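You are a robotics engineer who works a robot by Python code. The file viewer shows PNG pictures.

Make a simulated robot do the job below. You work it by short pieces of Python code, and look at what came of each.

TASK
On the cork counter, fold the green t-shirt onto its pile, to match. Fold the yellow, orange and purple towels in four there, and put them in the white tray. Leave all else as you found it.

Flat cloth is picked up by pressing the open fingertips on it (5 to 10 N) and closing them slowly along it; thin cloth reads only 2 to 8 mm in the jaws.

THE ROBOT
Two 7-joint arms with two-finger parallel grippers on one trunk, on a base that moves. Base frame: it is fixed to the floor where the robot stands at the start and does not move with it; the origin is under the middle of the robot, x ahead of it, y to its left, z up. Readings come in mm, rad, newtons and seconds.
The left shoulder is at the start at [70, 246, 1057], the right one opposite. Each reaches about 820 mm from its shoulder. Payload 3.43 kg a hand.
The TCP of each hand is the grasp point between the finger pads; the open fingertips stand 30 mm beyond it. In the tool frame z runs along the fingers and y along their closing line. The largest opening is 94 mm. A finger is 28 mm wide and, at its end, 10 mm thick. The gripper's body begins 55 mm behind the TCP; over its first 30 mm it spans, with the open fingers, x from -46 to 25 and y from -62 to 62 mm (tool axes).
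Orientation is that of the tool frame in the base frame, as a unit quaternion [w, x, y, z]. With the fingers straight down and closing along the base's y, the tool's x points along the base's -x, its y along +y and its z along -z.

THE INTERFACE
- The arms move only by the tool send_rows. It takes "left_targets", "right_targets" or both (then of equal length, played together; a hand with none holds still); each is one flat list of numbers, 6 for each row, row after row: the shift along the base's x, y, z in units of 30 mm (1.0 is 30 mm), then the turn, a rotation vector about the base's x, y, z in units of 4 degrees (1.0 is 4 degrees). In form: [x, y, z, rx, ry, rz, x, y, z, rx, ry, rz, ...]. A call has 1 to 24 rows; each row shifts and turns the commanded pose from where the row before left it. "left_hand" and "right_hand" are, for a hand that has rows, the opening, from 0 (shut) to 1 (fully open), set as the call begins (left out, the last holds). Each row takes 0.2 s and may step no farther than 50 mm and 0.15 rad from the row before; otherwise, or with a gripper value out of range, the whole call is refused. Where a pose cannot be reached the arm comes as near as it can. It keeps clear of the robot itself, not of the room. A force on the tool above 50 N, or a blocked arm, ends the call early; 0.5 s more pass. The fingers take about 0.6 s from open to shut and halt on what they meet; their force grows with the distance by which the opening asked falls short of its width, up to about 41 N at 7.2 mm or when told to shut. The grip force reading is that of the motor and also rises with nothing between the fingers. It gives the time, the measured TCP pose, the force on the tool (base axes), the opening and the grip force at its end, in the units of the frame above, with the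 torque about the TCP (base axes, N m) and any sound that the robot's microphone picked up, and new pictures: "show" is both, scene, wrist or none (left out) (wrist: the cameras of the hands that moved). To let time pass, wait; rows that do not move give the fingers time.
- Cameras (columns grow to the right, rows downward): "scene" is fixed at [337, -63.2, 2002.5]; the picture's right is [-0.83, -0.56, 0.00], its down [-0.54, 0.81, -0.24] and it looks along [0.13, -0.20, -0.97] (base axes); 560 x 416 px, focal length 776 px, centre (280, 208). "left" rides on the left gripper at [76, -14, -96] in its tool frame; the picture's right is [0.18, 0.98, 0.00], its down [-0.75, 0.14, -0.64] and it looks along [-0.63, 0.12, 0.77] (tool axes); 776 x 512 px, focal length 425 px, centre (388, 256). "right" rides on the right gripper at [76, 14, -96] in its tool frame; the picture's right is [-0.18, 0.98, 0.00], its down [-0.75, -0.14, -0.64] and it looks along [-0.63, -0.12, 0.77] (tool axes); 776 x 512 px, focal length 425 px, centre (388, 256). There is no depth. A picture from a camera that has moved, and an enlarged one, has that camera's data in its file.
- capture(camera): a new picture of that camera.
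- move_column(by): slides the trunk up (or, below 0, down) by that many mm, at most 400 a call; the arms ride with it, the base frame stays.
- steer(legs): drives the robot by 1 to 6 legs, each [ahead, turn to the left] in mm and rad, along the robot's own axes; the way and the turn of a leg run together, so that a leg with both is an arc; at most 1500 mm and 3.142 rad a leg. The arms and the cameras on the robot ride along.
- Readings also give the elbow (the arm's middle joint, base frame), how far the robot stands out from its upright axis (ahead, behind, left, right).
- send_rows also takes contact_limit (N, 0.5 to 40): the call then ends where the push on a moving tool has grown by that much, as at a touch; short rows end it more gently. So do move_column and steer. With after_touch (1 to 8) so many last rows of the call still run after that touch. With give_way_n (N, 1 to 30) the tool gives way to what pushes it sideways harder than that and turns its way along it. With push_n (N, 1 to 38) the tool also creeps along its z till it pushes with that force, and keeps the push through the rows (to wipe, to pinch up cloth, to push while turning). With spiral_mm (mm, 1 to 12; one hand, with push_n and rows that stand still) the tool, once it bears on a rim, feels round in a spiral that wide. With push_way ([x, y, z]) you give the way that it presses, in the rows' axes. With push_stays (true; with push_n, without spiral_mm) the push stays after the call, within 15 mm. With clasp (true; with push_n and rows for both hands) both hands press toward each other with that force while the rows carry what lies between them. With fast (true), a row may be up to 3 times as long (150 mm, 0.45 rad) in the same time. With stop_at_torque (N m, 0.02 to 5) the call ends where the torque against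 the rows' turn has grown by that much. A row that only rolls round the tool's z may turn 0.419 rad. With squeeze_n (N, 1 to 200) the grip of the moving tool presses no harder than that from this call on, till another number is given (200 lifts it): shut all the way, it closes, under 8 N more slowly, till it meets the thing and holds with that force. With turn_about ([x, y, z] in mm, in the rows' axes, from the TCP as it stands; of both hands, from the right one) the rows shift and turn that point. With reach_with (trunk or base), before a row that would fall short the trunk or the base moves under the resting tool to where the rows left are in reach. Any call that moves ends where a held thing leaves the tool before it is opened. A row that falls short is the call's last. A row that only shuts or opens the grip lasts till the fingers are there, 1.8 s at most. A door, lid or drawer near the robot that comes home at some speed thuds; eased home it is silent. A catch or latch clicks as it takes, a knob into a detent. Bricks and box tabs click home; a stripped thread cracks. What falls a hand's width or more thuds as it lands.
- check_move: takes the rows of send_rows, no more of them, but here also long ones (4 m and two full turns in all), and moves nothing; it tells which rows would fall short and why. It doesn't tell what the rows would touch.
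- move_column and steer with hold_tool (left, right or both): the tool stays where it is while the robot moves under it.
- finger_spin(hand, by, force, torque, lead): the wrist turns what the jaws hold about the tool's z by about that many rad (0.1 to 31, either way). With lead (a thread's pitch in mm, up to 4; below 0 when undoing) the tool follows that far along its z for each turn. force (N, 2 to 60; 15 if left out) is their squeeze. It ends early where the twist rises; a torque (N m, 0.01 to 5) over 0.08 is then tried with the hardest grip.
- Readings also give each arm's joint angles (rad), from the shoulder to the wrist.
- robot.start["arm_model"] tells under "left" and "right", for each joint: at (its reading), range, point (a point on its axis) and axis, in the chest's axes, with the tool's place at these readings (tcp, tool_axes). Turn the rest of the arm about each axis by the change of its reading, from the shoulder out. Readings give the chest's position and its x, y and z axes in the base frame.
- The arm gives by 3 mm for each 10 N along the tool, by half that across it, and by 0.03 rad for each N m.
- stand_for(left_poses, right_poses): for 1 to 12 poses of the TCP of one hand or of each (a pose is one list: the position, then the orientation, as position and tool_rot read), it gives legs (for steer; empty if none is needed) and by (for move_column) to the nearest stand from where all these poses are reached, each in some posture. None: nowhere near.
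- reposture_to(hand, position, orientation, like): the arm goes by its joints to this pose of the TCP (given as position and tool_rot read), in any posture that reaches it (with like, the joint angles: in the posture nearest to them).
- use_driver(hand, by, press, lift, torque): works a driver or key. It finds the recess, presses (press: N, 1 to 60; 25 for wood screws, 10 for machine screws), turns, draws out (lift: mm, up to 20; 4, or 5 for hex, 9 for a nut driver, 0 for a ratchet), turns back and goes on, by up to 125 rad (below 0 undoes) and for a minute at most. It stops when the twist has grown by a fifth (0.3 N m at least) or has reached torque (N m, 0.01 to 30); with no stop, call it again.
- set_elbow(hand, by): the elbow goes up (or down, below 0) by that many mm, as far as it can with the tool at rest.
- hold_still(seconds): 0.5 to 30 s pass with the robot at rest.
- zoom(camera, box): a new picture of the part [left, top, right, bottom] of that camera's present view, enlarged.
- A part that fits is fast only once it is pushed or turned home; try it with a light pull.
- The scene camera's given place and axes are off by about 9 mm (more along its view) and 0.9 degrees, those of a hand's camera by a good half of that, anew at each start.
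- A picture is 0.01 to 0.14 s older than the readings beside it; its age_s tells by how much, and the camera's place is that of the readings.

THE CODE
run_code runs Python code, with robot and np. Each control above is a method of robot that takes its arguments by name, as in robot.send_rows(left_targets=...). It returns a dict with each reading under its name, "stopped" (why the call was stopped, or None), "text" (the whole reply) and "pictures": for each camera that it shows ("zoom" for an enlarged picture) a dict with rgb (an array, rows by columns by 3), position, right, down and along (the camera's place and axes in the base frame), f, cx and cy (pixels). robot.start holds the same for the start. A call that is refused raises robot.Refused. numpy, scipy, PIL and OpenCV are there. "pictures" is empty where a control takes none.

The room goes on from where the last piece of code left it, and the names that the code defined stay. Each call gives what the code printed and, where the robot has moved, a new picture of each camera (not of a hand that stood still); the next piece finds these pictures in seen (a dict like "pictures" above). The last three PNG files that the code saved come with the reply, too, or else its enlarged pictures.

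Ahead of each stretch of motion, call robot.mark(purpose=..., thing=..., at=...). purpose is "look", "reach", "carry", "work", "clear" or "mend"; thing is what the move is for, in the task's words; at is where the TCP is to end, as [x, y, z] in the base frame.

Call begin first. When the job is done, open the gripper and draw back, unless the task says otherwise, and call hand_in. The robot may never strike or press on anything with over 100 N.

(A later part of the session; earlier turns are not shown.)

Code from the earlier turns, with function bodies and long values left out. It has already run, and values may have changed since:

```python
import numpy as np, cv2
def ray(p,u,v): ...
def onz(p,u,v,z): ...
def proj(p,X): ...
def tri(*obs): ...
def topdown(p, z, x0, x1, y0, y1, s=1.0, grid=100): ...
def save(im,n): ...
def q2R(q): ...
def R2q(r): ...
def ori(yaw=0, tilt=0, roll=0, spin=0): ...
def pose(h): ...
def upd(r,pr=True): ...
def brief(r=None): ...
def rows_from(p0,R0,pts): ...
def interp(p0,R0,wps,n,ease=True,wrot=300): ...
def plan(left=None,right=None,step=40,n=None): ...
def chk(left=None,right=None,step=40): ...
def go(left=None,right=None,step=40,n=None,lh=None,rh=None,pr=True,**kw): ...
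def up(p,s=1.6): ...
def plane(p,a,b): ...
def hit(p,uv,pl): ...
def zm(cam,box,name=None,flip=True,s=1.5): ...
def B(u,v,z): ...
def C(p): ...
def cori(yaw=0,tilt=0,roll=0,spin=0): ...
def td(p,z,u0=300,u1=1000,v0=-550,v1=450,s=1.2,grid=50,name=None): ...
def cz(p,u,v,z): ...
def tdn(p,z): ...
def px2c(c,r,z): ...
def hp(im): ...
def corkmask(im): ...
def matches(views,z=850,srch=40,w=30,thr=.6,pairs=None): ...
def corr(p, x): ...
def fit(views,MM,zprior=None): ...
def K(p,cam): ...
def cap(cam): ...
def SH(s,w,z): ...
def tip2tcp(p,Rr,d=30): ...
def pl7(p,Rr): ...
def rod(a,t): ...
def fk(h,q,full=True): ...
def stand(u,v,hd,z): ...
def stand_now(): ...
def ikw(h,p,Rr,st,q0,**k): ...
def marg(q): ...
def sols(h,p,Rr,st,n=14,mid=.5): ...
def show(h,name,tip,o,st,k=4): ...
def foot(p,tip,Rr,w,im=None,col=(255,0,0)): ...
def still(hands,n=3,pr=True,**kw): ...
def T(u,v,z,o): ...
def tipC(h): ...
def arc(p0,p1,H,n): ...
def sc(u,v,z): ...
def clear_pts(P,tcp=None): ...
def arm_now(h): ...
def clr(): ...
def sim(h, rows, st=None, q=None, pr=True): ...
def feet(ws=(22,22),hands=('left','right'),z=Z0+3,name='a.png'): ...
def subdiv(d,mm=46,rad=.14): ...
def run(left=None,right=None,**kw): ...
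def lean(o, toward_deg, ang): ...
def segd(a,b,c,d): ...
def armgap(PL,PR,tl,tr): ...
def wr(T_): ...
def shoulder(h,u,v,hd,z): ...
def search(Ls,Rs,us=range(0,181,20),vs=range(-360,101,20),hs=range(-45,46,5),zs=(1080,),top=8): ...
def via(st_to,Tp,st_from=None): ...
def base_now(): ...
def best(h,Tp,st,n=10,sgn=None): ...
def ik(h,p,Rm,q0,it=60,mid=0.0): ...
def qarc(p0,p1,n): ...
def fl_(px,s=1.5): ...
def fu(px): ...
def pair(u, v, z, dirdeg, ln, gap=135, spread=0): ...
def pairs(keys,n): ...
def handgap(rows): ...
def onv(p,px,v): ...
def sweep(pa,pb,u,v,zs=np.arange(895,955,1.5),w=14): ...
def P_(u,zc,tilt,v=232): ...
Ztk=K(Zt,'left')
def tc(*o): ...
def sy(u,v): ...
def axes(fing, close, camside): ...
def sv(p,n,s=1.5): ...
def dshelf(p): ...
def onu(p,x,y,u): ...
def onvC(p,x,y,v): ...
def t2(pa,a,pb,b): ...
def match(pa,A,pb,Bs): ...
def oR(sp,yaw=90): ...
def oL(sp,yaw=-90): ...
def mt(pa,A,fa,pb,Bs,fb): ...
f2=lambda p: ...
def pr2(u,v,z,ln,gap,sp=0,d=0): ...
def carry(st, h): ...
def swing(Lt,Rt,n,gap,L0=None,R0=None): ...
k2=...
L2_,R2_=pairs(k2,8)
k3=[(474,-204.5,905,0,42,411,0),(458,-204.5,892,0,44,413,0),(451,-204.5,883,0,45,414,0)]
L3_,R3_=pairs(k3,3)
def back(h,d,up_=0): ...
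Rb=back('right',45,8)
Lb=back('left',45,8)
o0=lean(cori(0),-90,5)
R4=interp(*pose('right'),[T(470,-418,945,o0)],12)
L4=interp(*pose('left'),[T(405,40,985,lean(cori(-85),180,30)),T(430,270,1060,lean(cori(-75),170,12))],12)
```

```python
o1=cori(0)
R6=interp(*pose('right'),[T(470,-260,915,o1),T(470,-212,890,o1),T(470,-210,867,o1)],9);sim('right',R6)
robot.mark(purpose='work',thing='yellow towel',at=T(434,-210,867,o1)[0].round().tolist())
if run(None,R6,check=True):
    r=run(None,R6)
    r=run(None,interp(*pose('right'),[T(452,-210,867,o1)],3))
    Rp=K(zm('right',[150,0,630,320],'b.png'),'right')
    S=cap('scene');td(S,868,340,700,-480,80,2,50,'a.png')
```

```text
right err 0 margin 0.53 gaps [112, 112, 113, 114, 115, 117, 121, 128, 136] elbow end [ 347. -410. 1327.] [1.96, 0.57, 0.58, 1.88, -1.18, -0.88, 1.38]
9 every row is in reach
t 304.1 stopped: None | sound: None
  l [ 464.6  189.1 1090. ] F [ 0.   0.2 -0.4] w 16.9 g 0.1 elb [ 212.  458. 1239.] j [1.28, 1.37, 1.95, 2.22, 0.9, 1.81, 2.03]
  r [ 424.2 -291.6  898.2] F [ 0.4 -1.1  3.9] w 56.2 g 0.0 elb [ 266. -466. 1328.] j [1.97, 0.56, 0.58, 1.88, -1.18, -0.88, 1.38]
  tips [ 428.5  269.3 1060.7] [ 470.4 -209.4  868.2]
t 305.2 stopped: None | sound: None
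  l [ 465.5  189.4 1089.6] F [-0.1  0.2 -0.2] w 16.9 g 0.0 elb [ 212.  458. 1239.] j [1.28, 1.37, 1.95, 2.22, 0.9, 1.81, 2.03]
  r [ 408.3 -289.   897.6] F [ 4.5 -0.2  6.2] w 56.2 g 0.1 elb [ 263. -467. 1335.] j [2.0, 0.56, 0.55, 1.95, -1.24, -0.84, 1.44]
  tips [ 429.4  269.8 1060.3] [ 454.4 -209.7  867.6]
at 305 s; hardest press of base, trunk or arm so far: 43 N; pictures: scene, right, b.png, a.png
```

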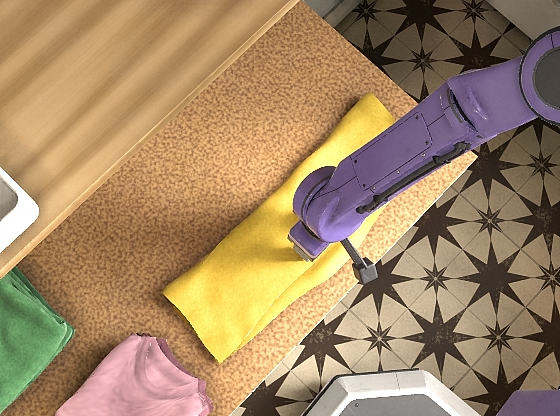

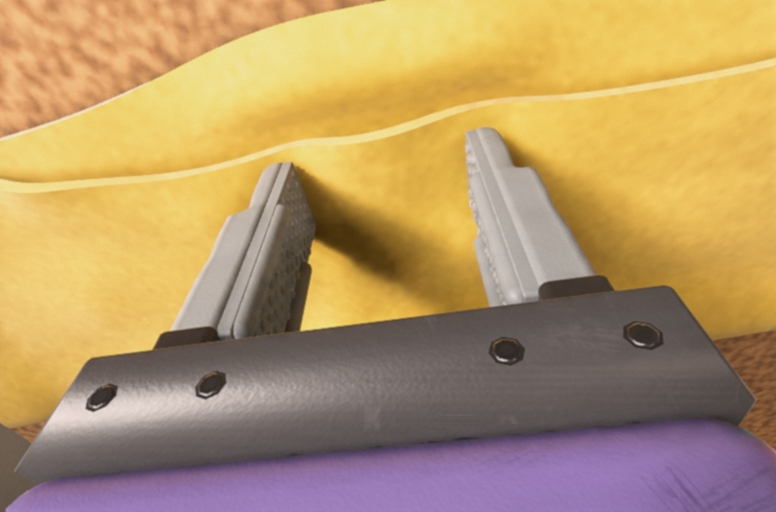

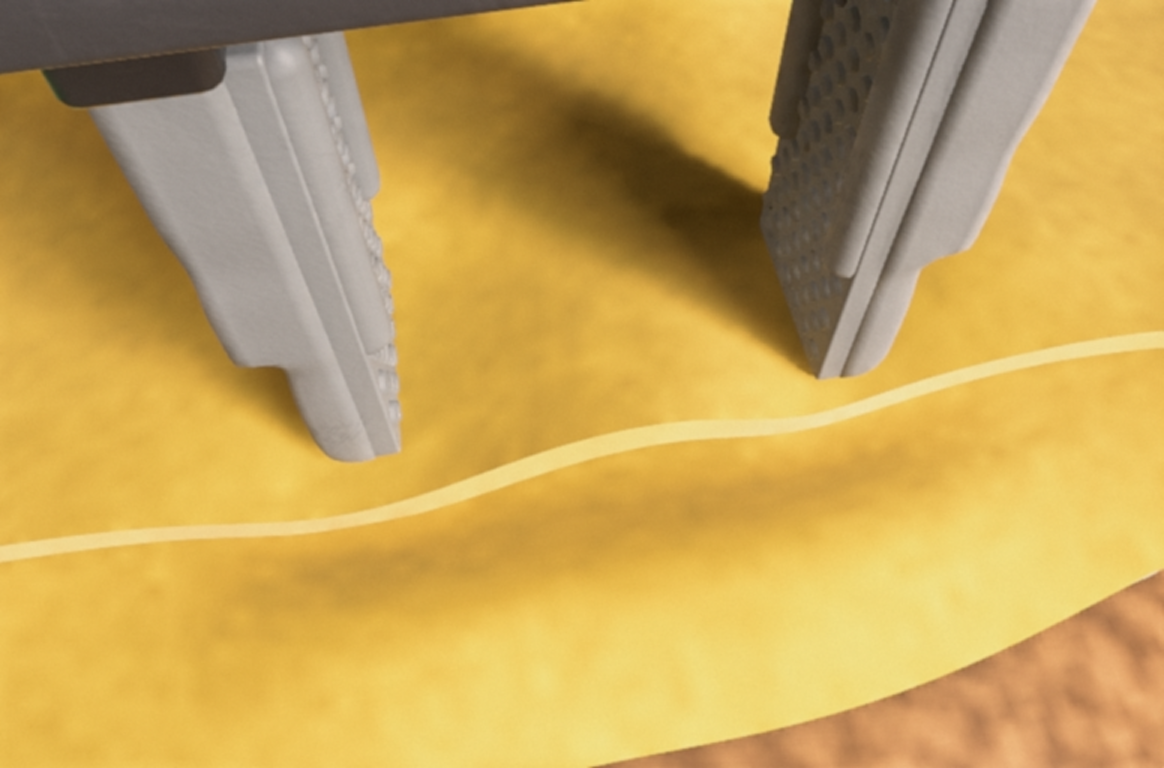

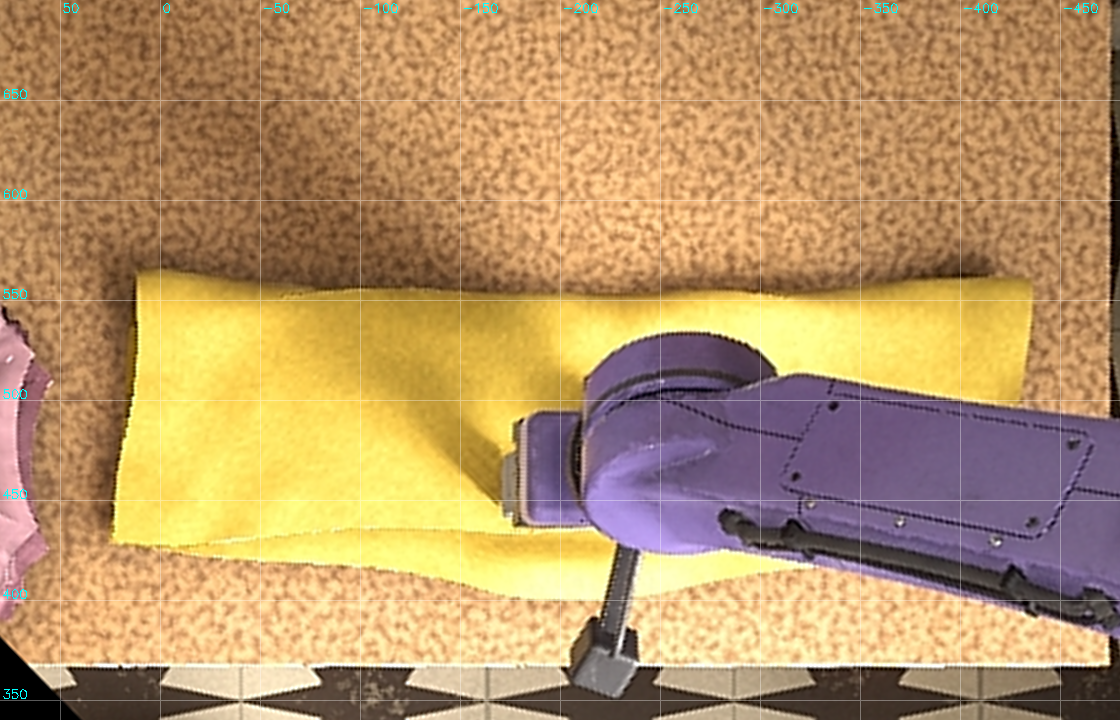

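```python
r=run(None,[T(454,-210,872,o1),T(447,-210,872,o1),T(440,-210,872,o1)])
Rp=cap('right');td(Rp,868,380,520,-320,-100,4,20,'b.png')
S=cap('scene');td(S,868,340,700,-480,80,2,50,'a.png')
```

```text
t 306.2 stopped: None | sound: None
  l [ 465.2  189.1 1089.7] F [ 0.   0.  -0.2] w 16.9 g 0.1 elb [ 212.  458. 1239.] j [1.28, 1.37, 1.95, 2.22, 0.9, 1.81, 2.03]
  r [ 392.2 -286.9  900.3] F [0.9 0.1 0.9] w 56.4 g 0.0 elb [ 259. -471. 1337.] j [2.02, 0.58, 0.54, 2.0, -1.26, -0.86, 1.48]
  tips [ 429.1  269.4 1060.4] [ 437.7 -210.7  870.3]
at 306 s; hardest press of base, trunk or arm so far: 43 N; pictures: scene, right, b.png, a.png
```

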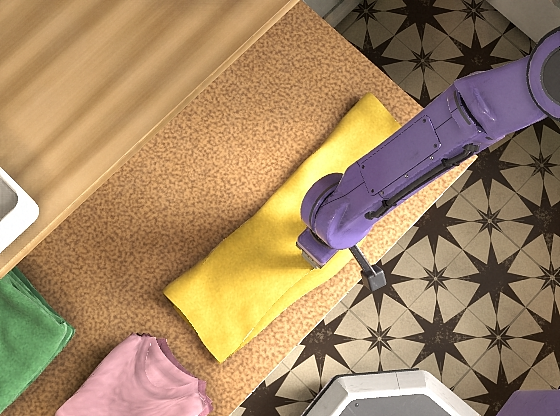

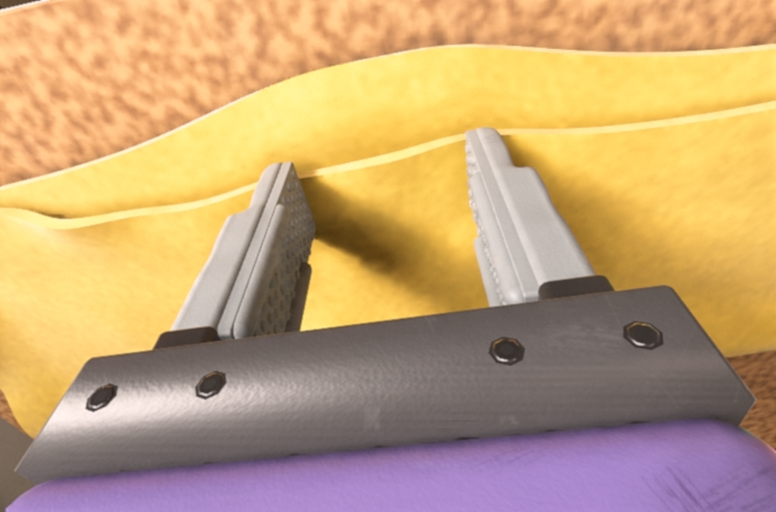

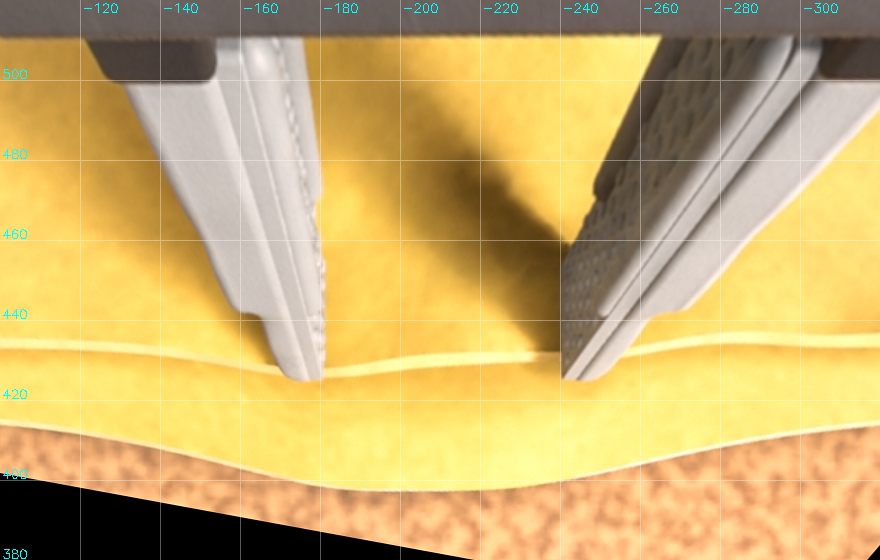

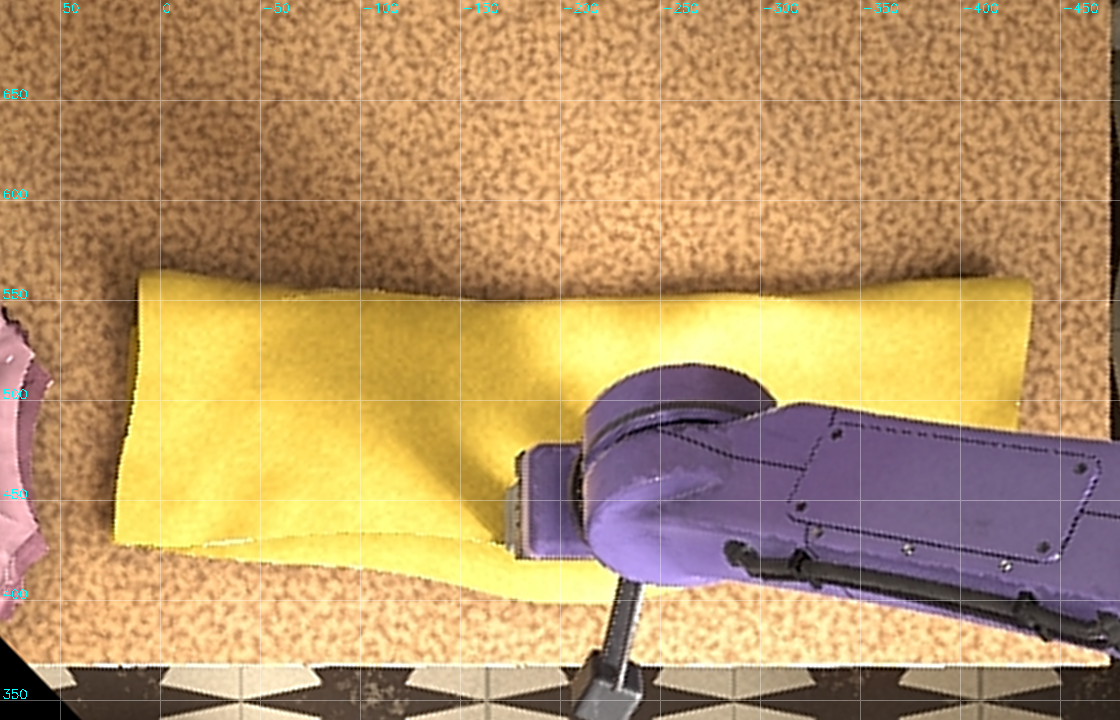

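```python
robot.mark(purpose='work',thing='yellow towel',at=T(420,-210,864,o1)[0].round().tolist())
rows=[T(425,-210,880,o1),T(406,-210,877,o1),T(404,-210,865,o1),T(406,-210,864.5,o1),T(414,-210,864.5,o1),T(421,-210,865,o1),T(420,-211,880,o1)]
r=run(None,rows)
R6=interp(*pose('right'),[T(425,-225,905,o1),T(485,-415,905,o0)],7)
robot.mark(purpose='reach',thing='yellow towel',at=T(490,-412,863,o0)[0].round().tolist())
r=run(None,R6)
Rp=cap('right');S=cap('scene');td(S,868,340,700,-480,80,2,50,'a.png')
im=foot(Rp,B(490,-410,864),o0,56);save(cv2.resize(np.ascontiguousarray(im[::-1,::-1]),None,fx=1.5,fy=1.5),'b.png')
```

```text
t 308.2 stopped: None | sound: None
  l [ 465.5  189.1 1089.7] F [-0.1  0.   0.2] w 16.9 g 0.1 elb [ 212.  458. 1238.] j [1.28, 1.37, 1.95, 2.22, 0.9, 1.82, 2.03]
  r [ 374.6 -284.2  910.2] F [-0.3  0.6 -0.2] w 56.4 g 0.0 elb [ 251. -474. 1349.] j [2.08, 0.59, 0.51, 2.09, -1.29, -0.84, 1.52]
  tips [ 429.4  269.5 1060.4] [ 420.1 -211.1  880.2]
t 310.1 stopped: None | sound: None
  l [ 465.3  189.2 1089.8] F [-0.3 -0.1  0.1] w 16.9 g 0.0 elb [ 212.  458. 1239.] j [1.28, 1.37, 1.95, 2.22, 0.9, 1.81, 2.03]
  r [ 400.5 -498.7  934.9] F [0.2 0.4 0. ] w 56.4 g 0.1 elb [ 124. -571. 1310.] j [2.26, 1.16, 0.35, 1.79, -1.02, -1.09, 0.73]
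  tips [ 429.2  269.5 1060.5] [ 484.6 -414.7  905. ]
at 310 s; hardest press of base, trunk or arm so far: 43 N; pictures: scene, right, a.png, b.png
```

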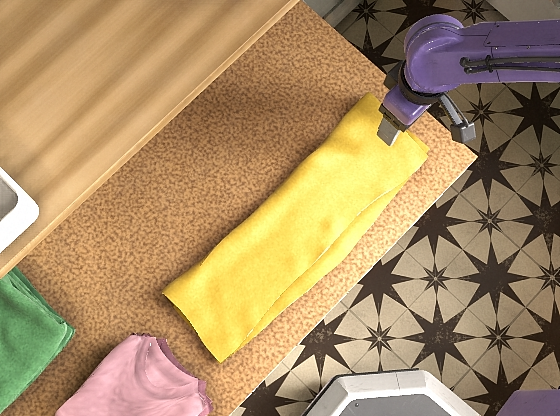

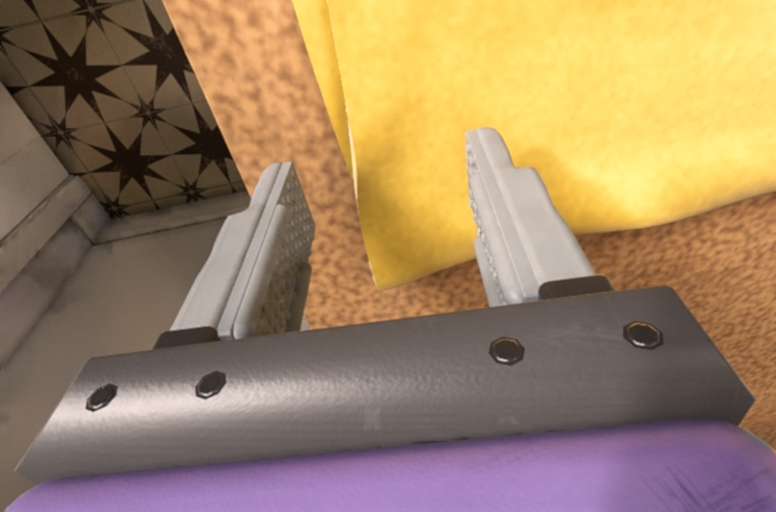

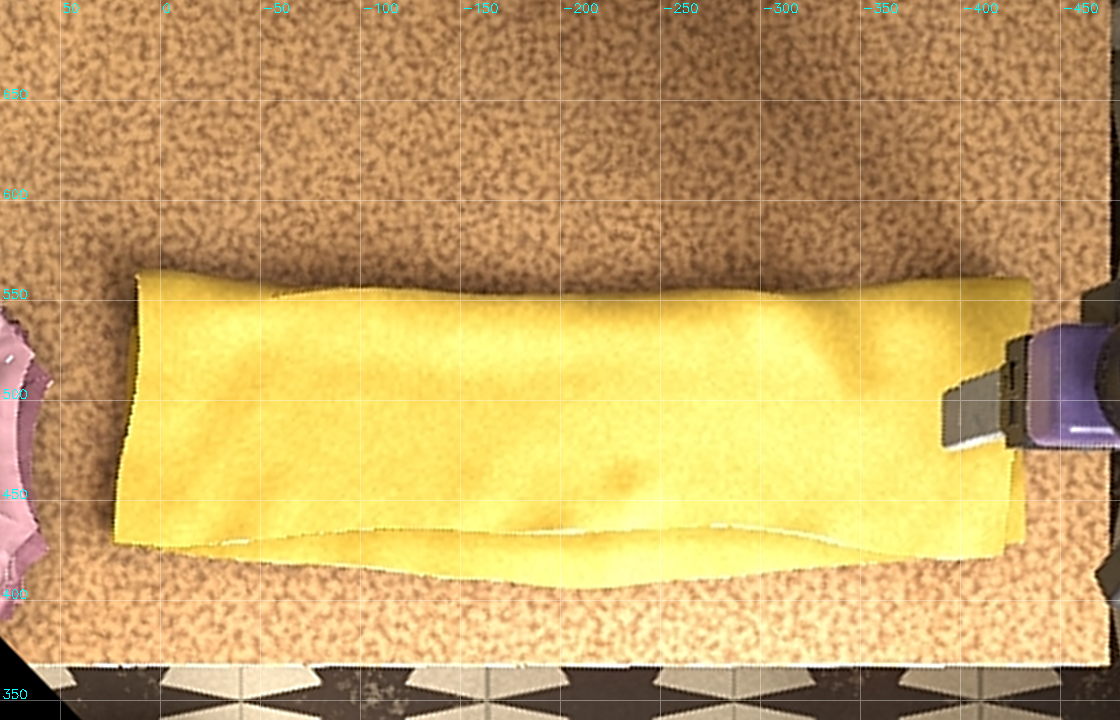

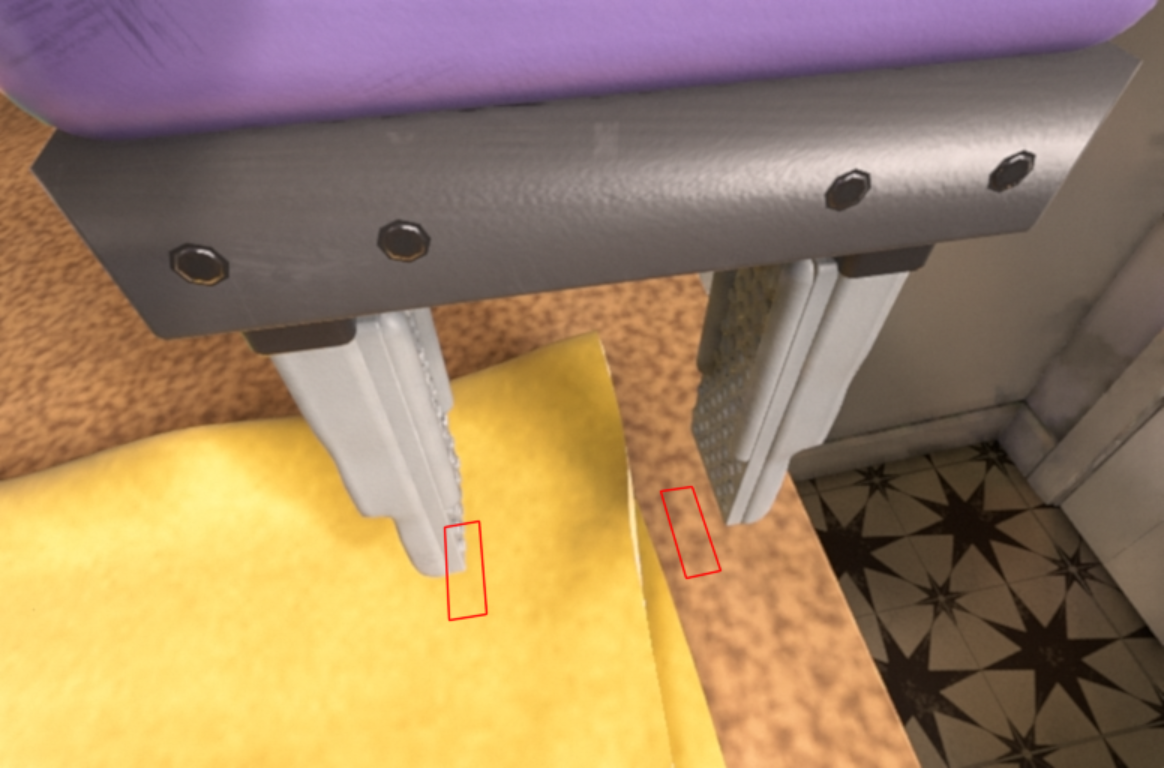

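```python
o0=lean(cori(0),-90,4.5)
r=run(None,interp(*pose('right'),[T(488,-403,885,o0),T(488,-403,864.5,o0)],4),rh=64/94)
r=still(['right'],4,right_hand=0,squeeze_n=12,push_n=6)
print(tipC('right'))
Rp=K(zm('right',[150,0,630,320],'b.png'),'right')
```

```text
t 311.5 stopped: None | sound: None
  l [ 464.9  189.2 1089.9] F [0.  0.2 0.2] w 16.9 g 0.0 elb [ 212.  458. 1239.] j [1.28, 1.37, 1.95, 2.22, 0.9, 1.81, 2.03]
  r [ 406.3 -487.4  895.2] F [-0.3 -0.2  2.7] w 64.3 g 0.1 elb [ 154. -562. 1301.] j [2.08, 1.07, 0.41, 1.74, -1.06, -0.95, 0.72]
  tips [ 428.8  269.5 1060.6] [ 488.4 -402.8  865.3]
t 316.0 stopped: None | sound: None
  l [ 464.9  190.  1089.8] F [ 0.1 -0.2  0.1] w 16.9 g 0.0 elb [ 212.  458. 1239.] j [1.28, 1.37, 1.95, 2.22, 0.9, 1.81, 2.03]
  r [ 406.8 -486.1  895.1] F [0.6 1.6 7.1] w 19.6 g 8.8 elb [ 155. -561. 1302.] j [2.08, 1.07, 0.41, 1.74, -1.06, -0.94, 0.72]
[ 488.8 -401.4  865.2]
at 316 s; hardest press of base, trunk or arm so far: 43 N; pictures: scene, right, b.png
```

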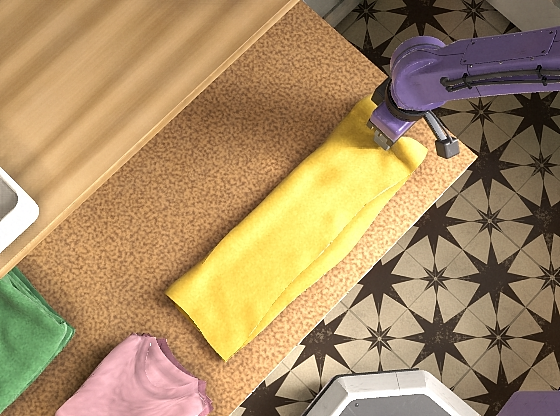

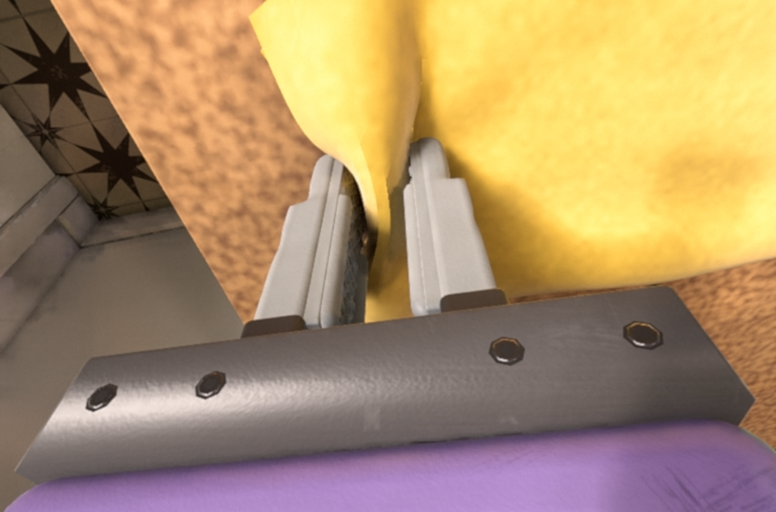

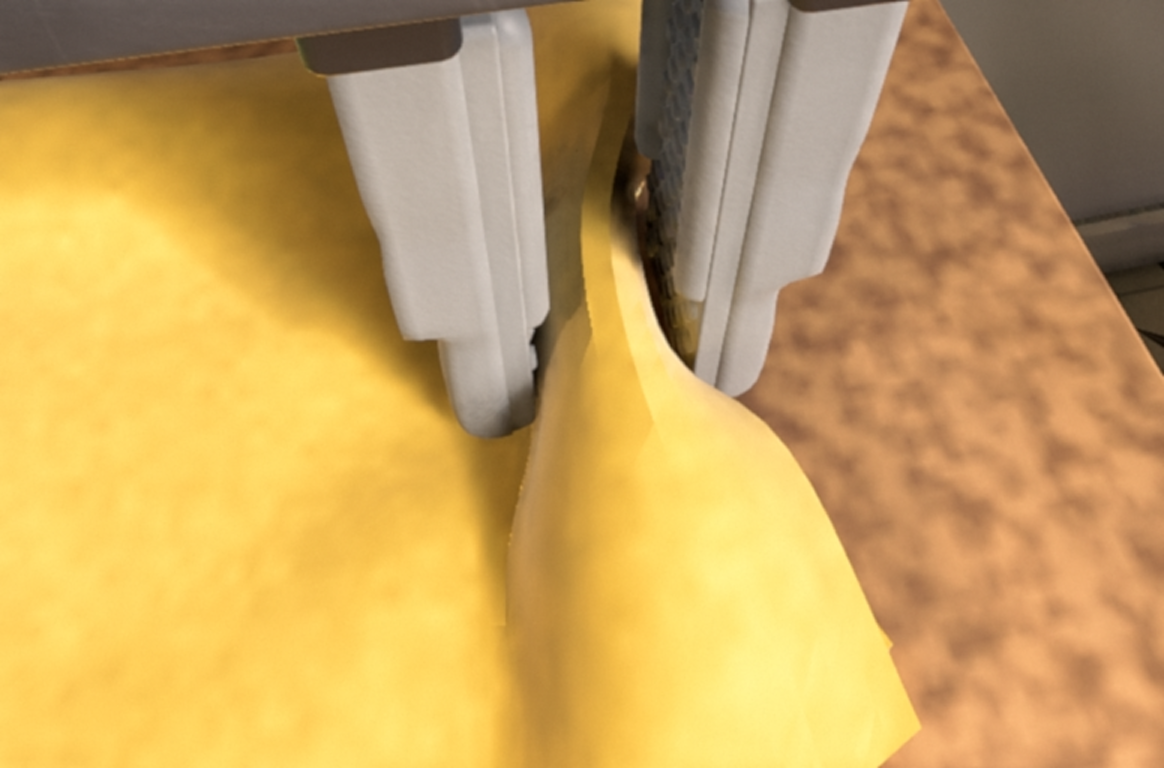

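```python
r=still(['right'],1,right_hand=0,squeeze_n=30)
def ol(a): return lean(cori(0),90,a)
kk=[T(489,-392,925,ol(0)),T(490,-350,992,ol(6)),T(491,-285,1033,ol(13)),T(492,-205,1043,ol(20)),T(492,-125,1015,ol(28)),T(492,-70,960,ol(35)),T(492,-54,925,ol(38))]
R5=interp(*pose('right'),kk,16);sim('right',R5)
robot.mark(purpose='work',thing='yellow towel',at=T(492,-50,895,ol(40))[0].round().tolist())
if run(None,R5,check=True):
    r=run(None,R5);clr()
    S=cap('scene');td(S,872,340,700,-330,120,2.4,50,'a.png')
```

```text
t 317.1 stopped: None | sound: None
  l [ 464.7  190.1 1089.8] F [ 0.  -0.1  0.2] w 16.9 g 0.0 elb [ 212.  458. 1239.] j [1.28, 1.37, 1.95, 2.22, 0.9, 1.81, 2.03]
  r [ 407.1 -486.1  895.8] F [0.3 2.8 6.7] w 14.8 g 25.2 elb [ 155. -561. 1303.] j [2.09, 1.07, 0.4, 1.74, -1.07, -0.94, 0.72]
right err 0 margin 0.2 gaps [112, 98, 91, 90, 90, 91, 90, 90, 90, 90, 89, 88, 88, 91, 102, 111] elbow end [ 367. -184. 1261.] [1.67, -0.2, 0.91, 1.11, -0.66, -2.03, 1.95]
16 every row is in reach
t 320.9 stopped: None | sound: None
  l [ 465.   189.4 1089.7] F [-0.2 -0.2 -0.1] w 16.9 g 0.0 elb [ 212.  459. 1240.] j [1.28, 1.37, 1.95, 2.22, 0.9, 1.81, 2.03]
  r [ 476.5 -125.1  945.2] F [-0.2  0.5 -0.8] w 7.3 g 31.2 elb [ 320. -223. 1285.] j [1.77, -0.31, 0.71, 1.1, -0.52, -1.84, 1.81]
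  tips [ 428.9  269.8 1060.4] [491.1 -54.4 921.4]
   left elbow [ 124.  490. 1240.] wrist [ 383.  279. 1275.] shelf gap [461. 206. 188.]
   right elbow [ 356. -161. 1285.] wrist [ 493.   79. 1096.] shelf gap [232. 112. 114.]
at 321 s; hardest press of base, trunk or arm so far: 43 N; pictures: scene, right, a.png
```

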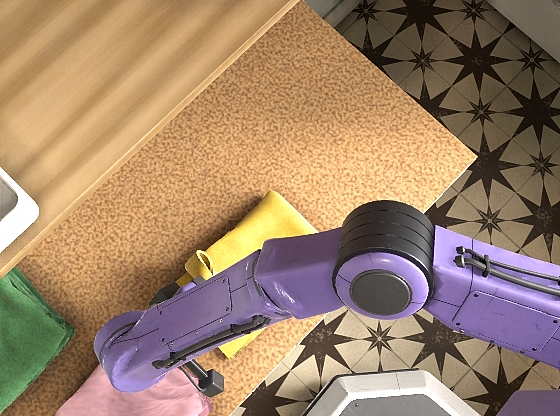

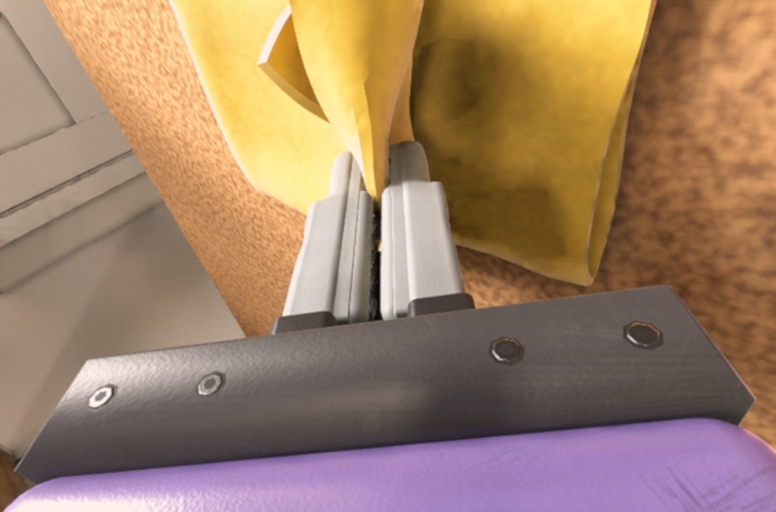

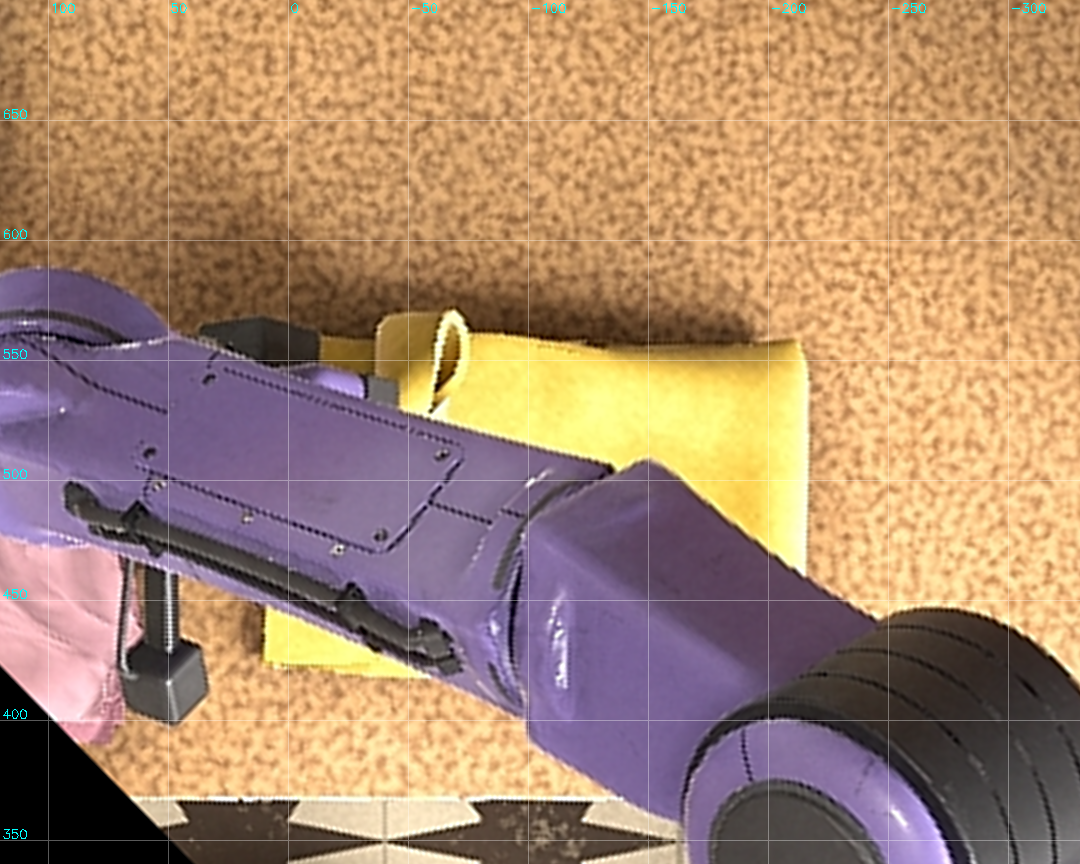

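```python
Za=K(zm('right',[150,0,680,340],'a.png'),'right')
Zb=K(zm('left',[120,150,460,380],'b.png'),'left')
Zs=K(zm('scene',[140,170,360,380],'c.png',flip=False,s=2),'scene')
```

```text
at 321 s; hardest press of base, trunk or arm so far: 43 N; pictures: a.png, b.png, c.png
```

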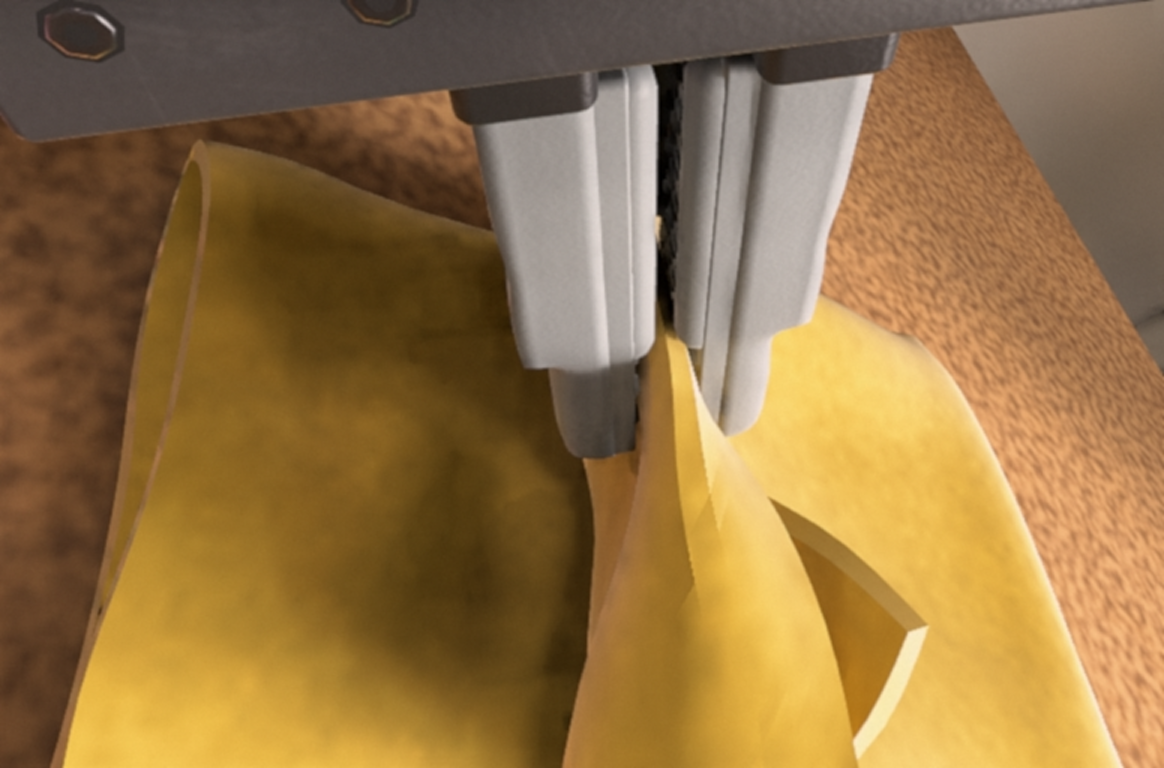

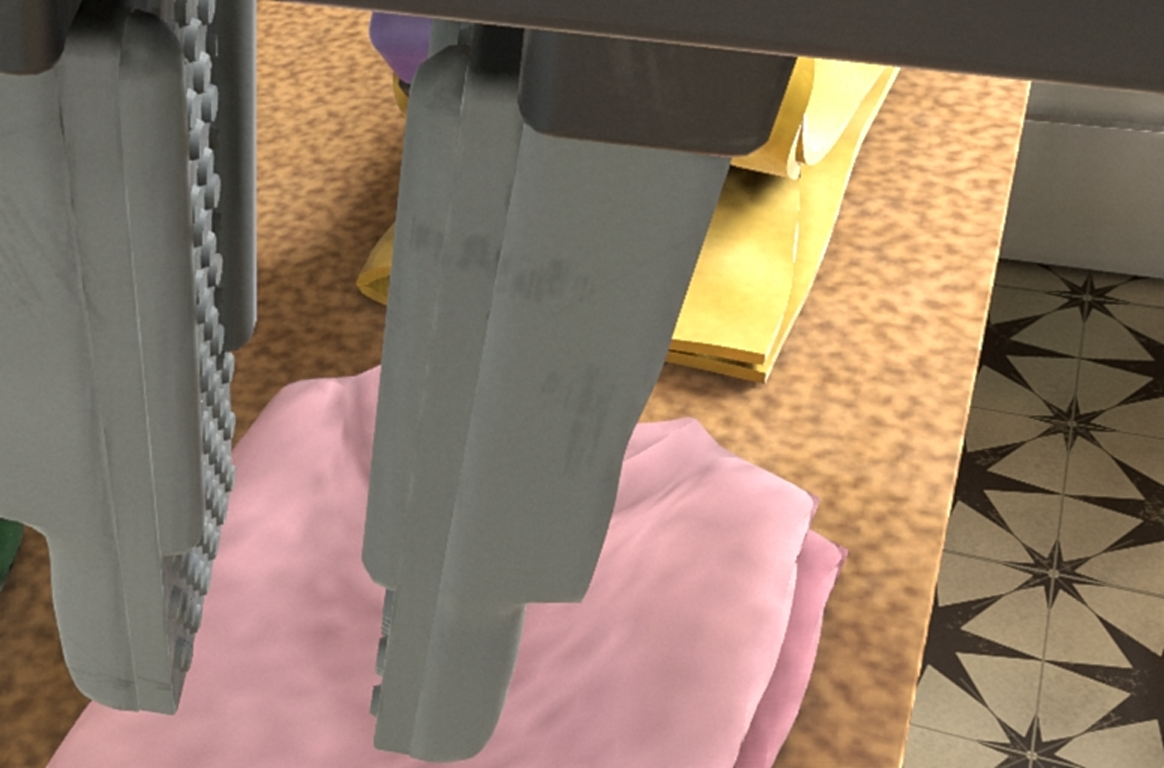

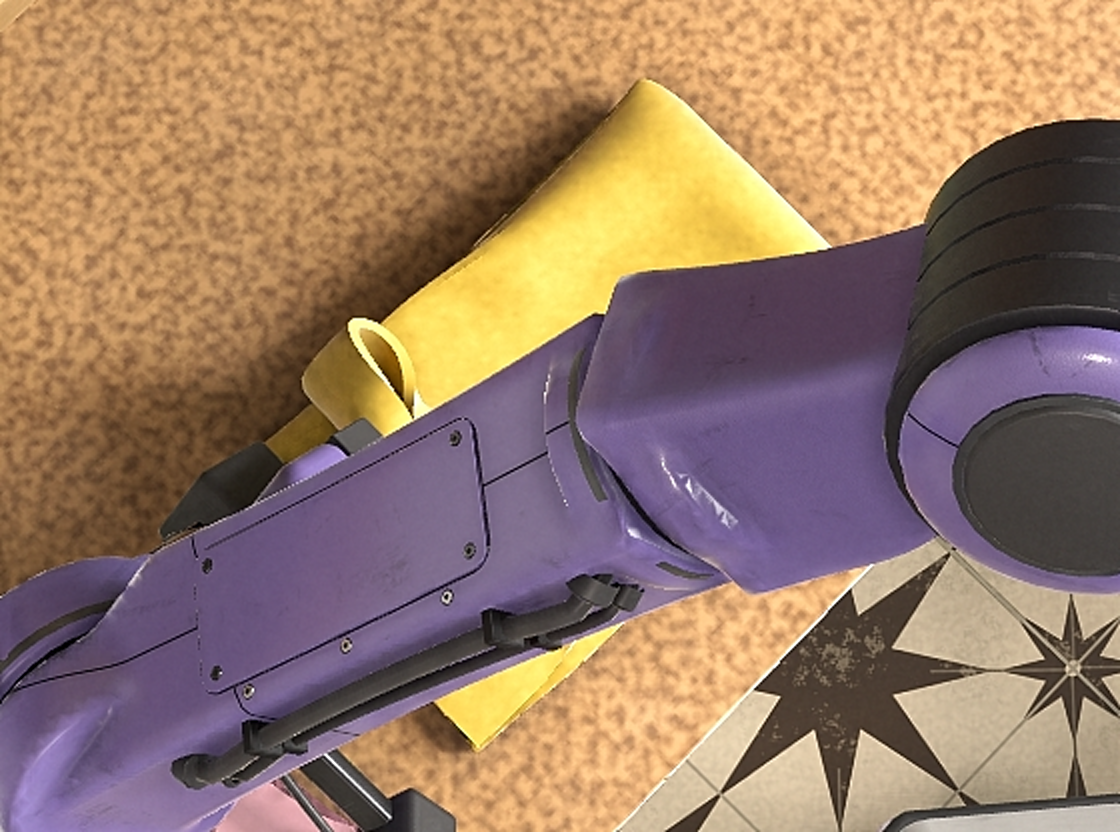

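```python
r=run(None,interp(*pose('right'),[T(491,-46,897,ol(38))],3))
robot.mark(purpose='clear',thing='yellow towel',at=T(470,-330,1120,cori(20))[0].round().tolist())
still(['right'],2,right_hand=36/94,pr=False)
Za=K(zm('right',[150,0,680,340],'b.png'),'right')
p,o=pose('right')
R7=interp(p,o,[T(491,-25,935,ol(33)),T(488,-30,990,ol(18)),T(470,-200,1080,cori(10))],10)
r=run(None,R7)
S=cap('scene');td(S,876,340,700,-330,120,2.4,50,'a.png')
```

```text
t 322.0 stopped: None | sound: None
  l [ 465.3  189.6 1089.7] F [0.1 0.  0.2] w 16.9 g 0.0 elb [ 212.  459. 1240.] j [1.28, 1.37, 1.95, 2.22, 0.9, 1.81, 2.03]
  r [ 478.  -117.   920.6] F [-0.5  0.1 -0.9] w 7.3 g 31.0 elb [ 321. -220. 1252.] j [1.64, -0.32, 0.76, 1.0, -0.61, -1.92, 1.86]
  tips [ 429.1  269.9 1060.4] [491.3 -46.6 897.1]
t 325.9 stopped: None | sound: None
  l [ 465.2  189.7 1089.5] F [ 0.1 -0.2 -0.7] w 16.9 g 0.0 elb [ 212.   459.  1239.1] j [1.28, 1.37, 1.95, 2.22, 0.9, 1.81, 2.03]
  r [ 425.4 -281.9 1110.4] F [-0.2  0.4  0.2] w 36.3 g 0.1 elb [ 197.  -523.9 1349. ] j [2.13, 0.88, 1.09, 2.01, -0.76, -1.67, 1.41]
  tips [ 429.   270.  1060.2] [ 469.7 -199.6 1080.4]
at 326 s; hardest press of base, trunk or arm so far: 43 N; pictures: scene, right, b.png, a.png
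```

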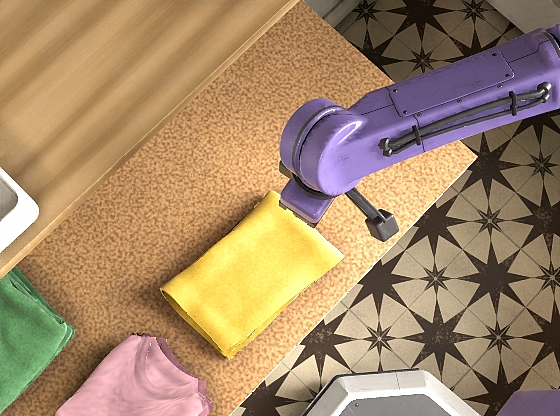

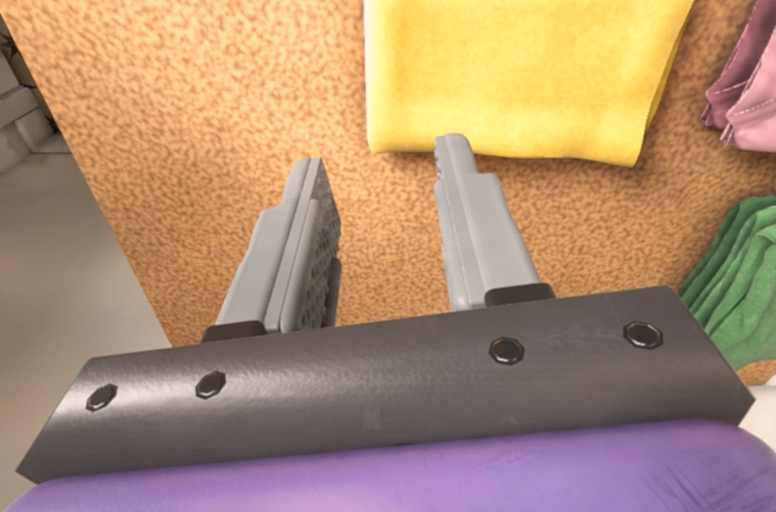

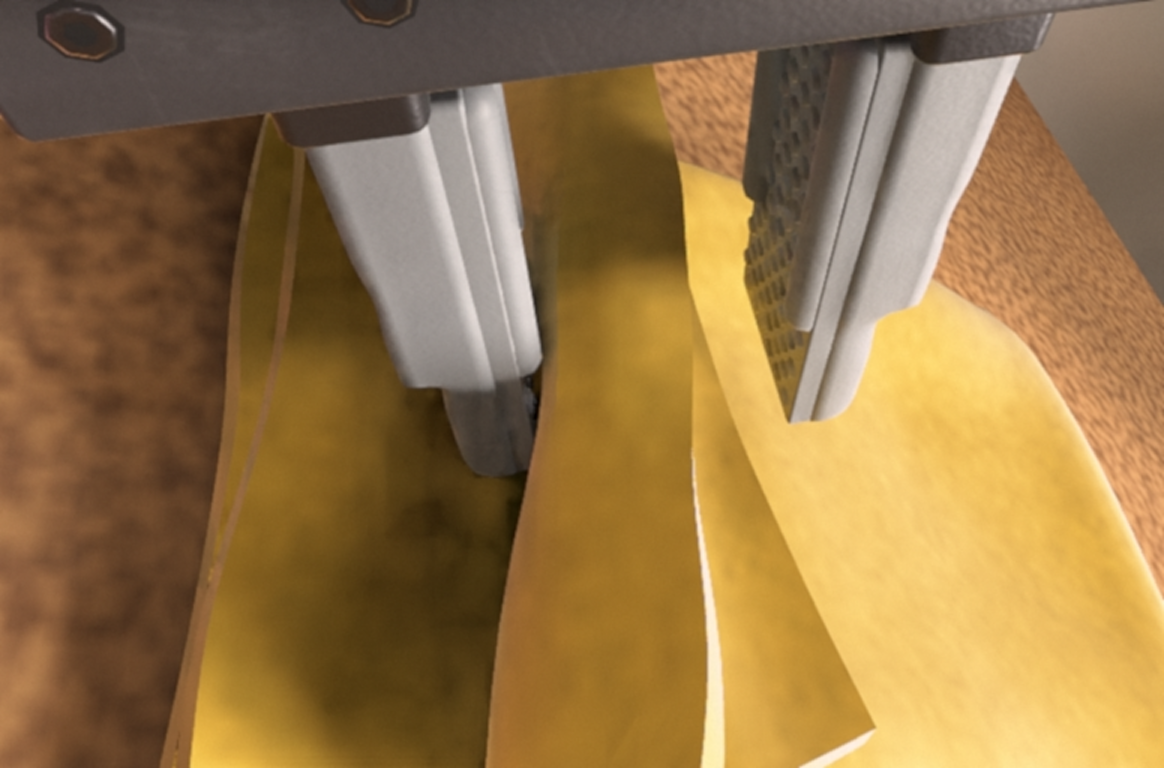

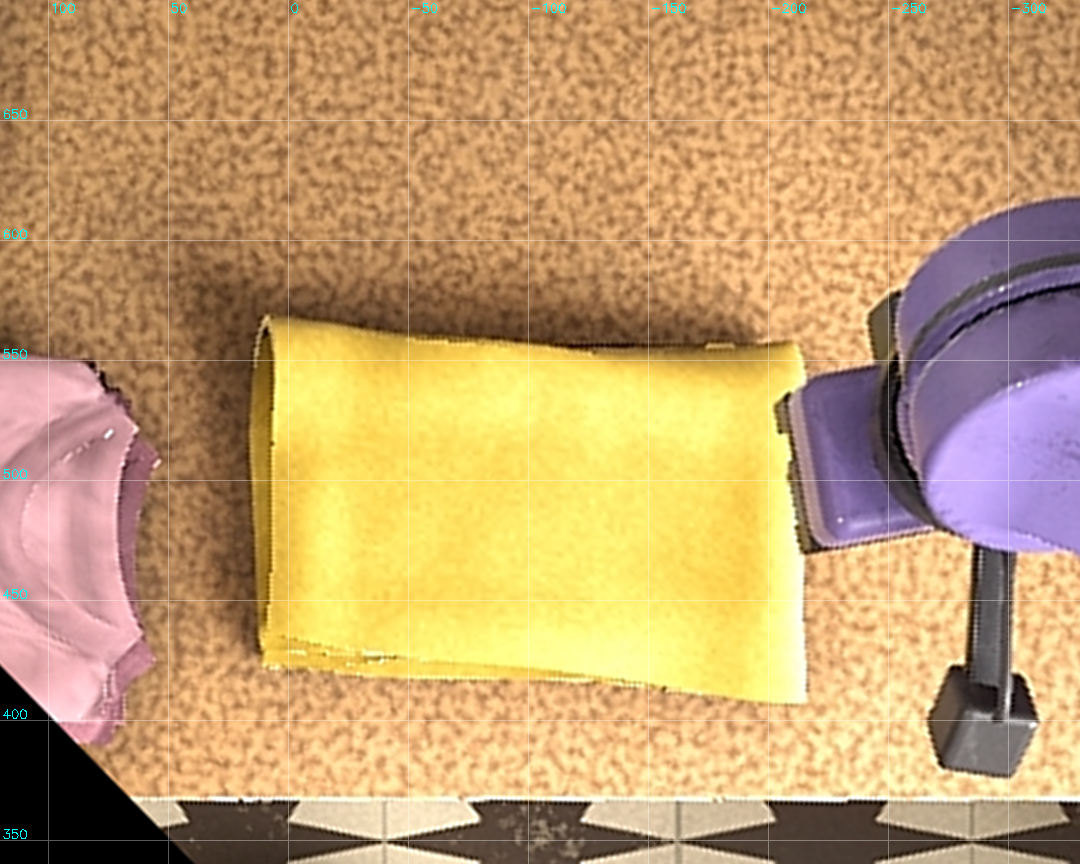

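```python
save(up(Ztk,1.5),'a.png');print(C(Ztk['position']))
td(Ztk,1265,620,940,0,380,2.6,25,'b.png')
td(Ztk,1212,620,940,0,380,2.6,25,'c.png')
```

```text
[ 229.6  106.6 1483.8]
at 326 s; hardest press of base, trunk or arm so far: 43 N; pictures: a.png, b.png, c.png
```

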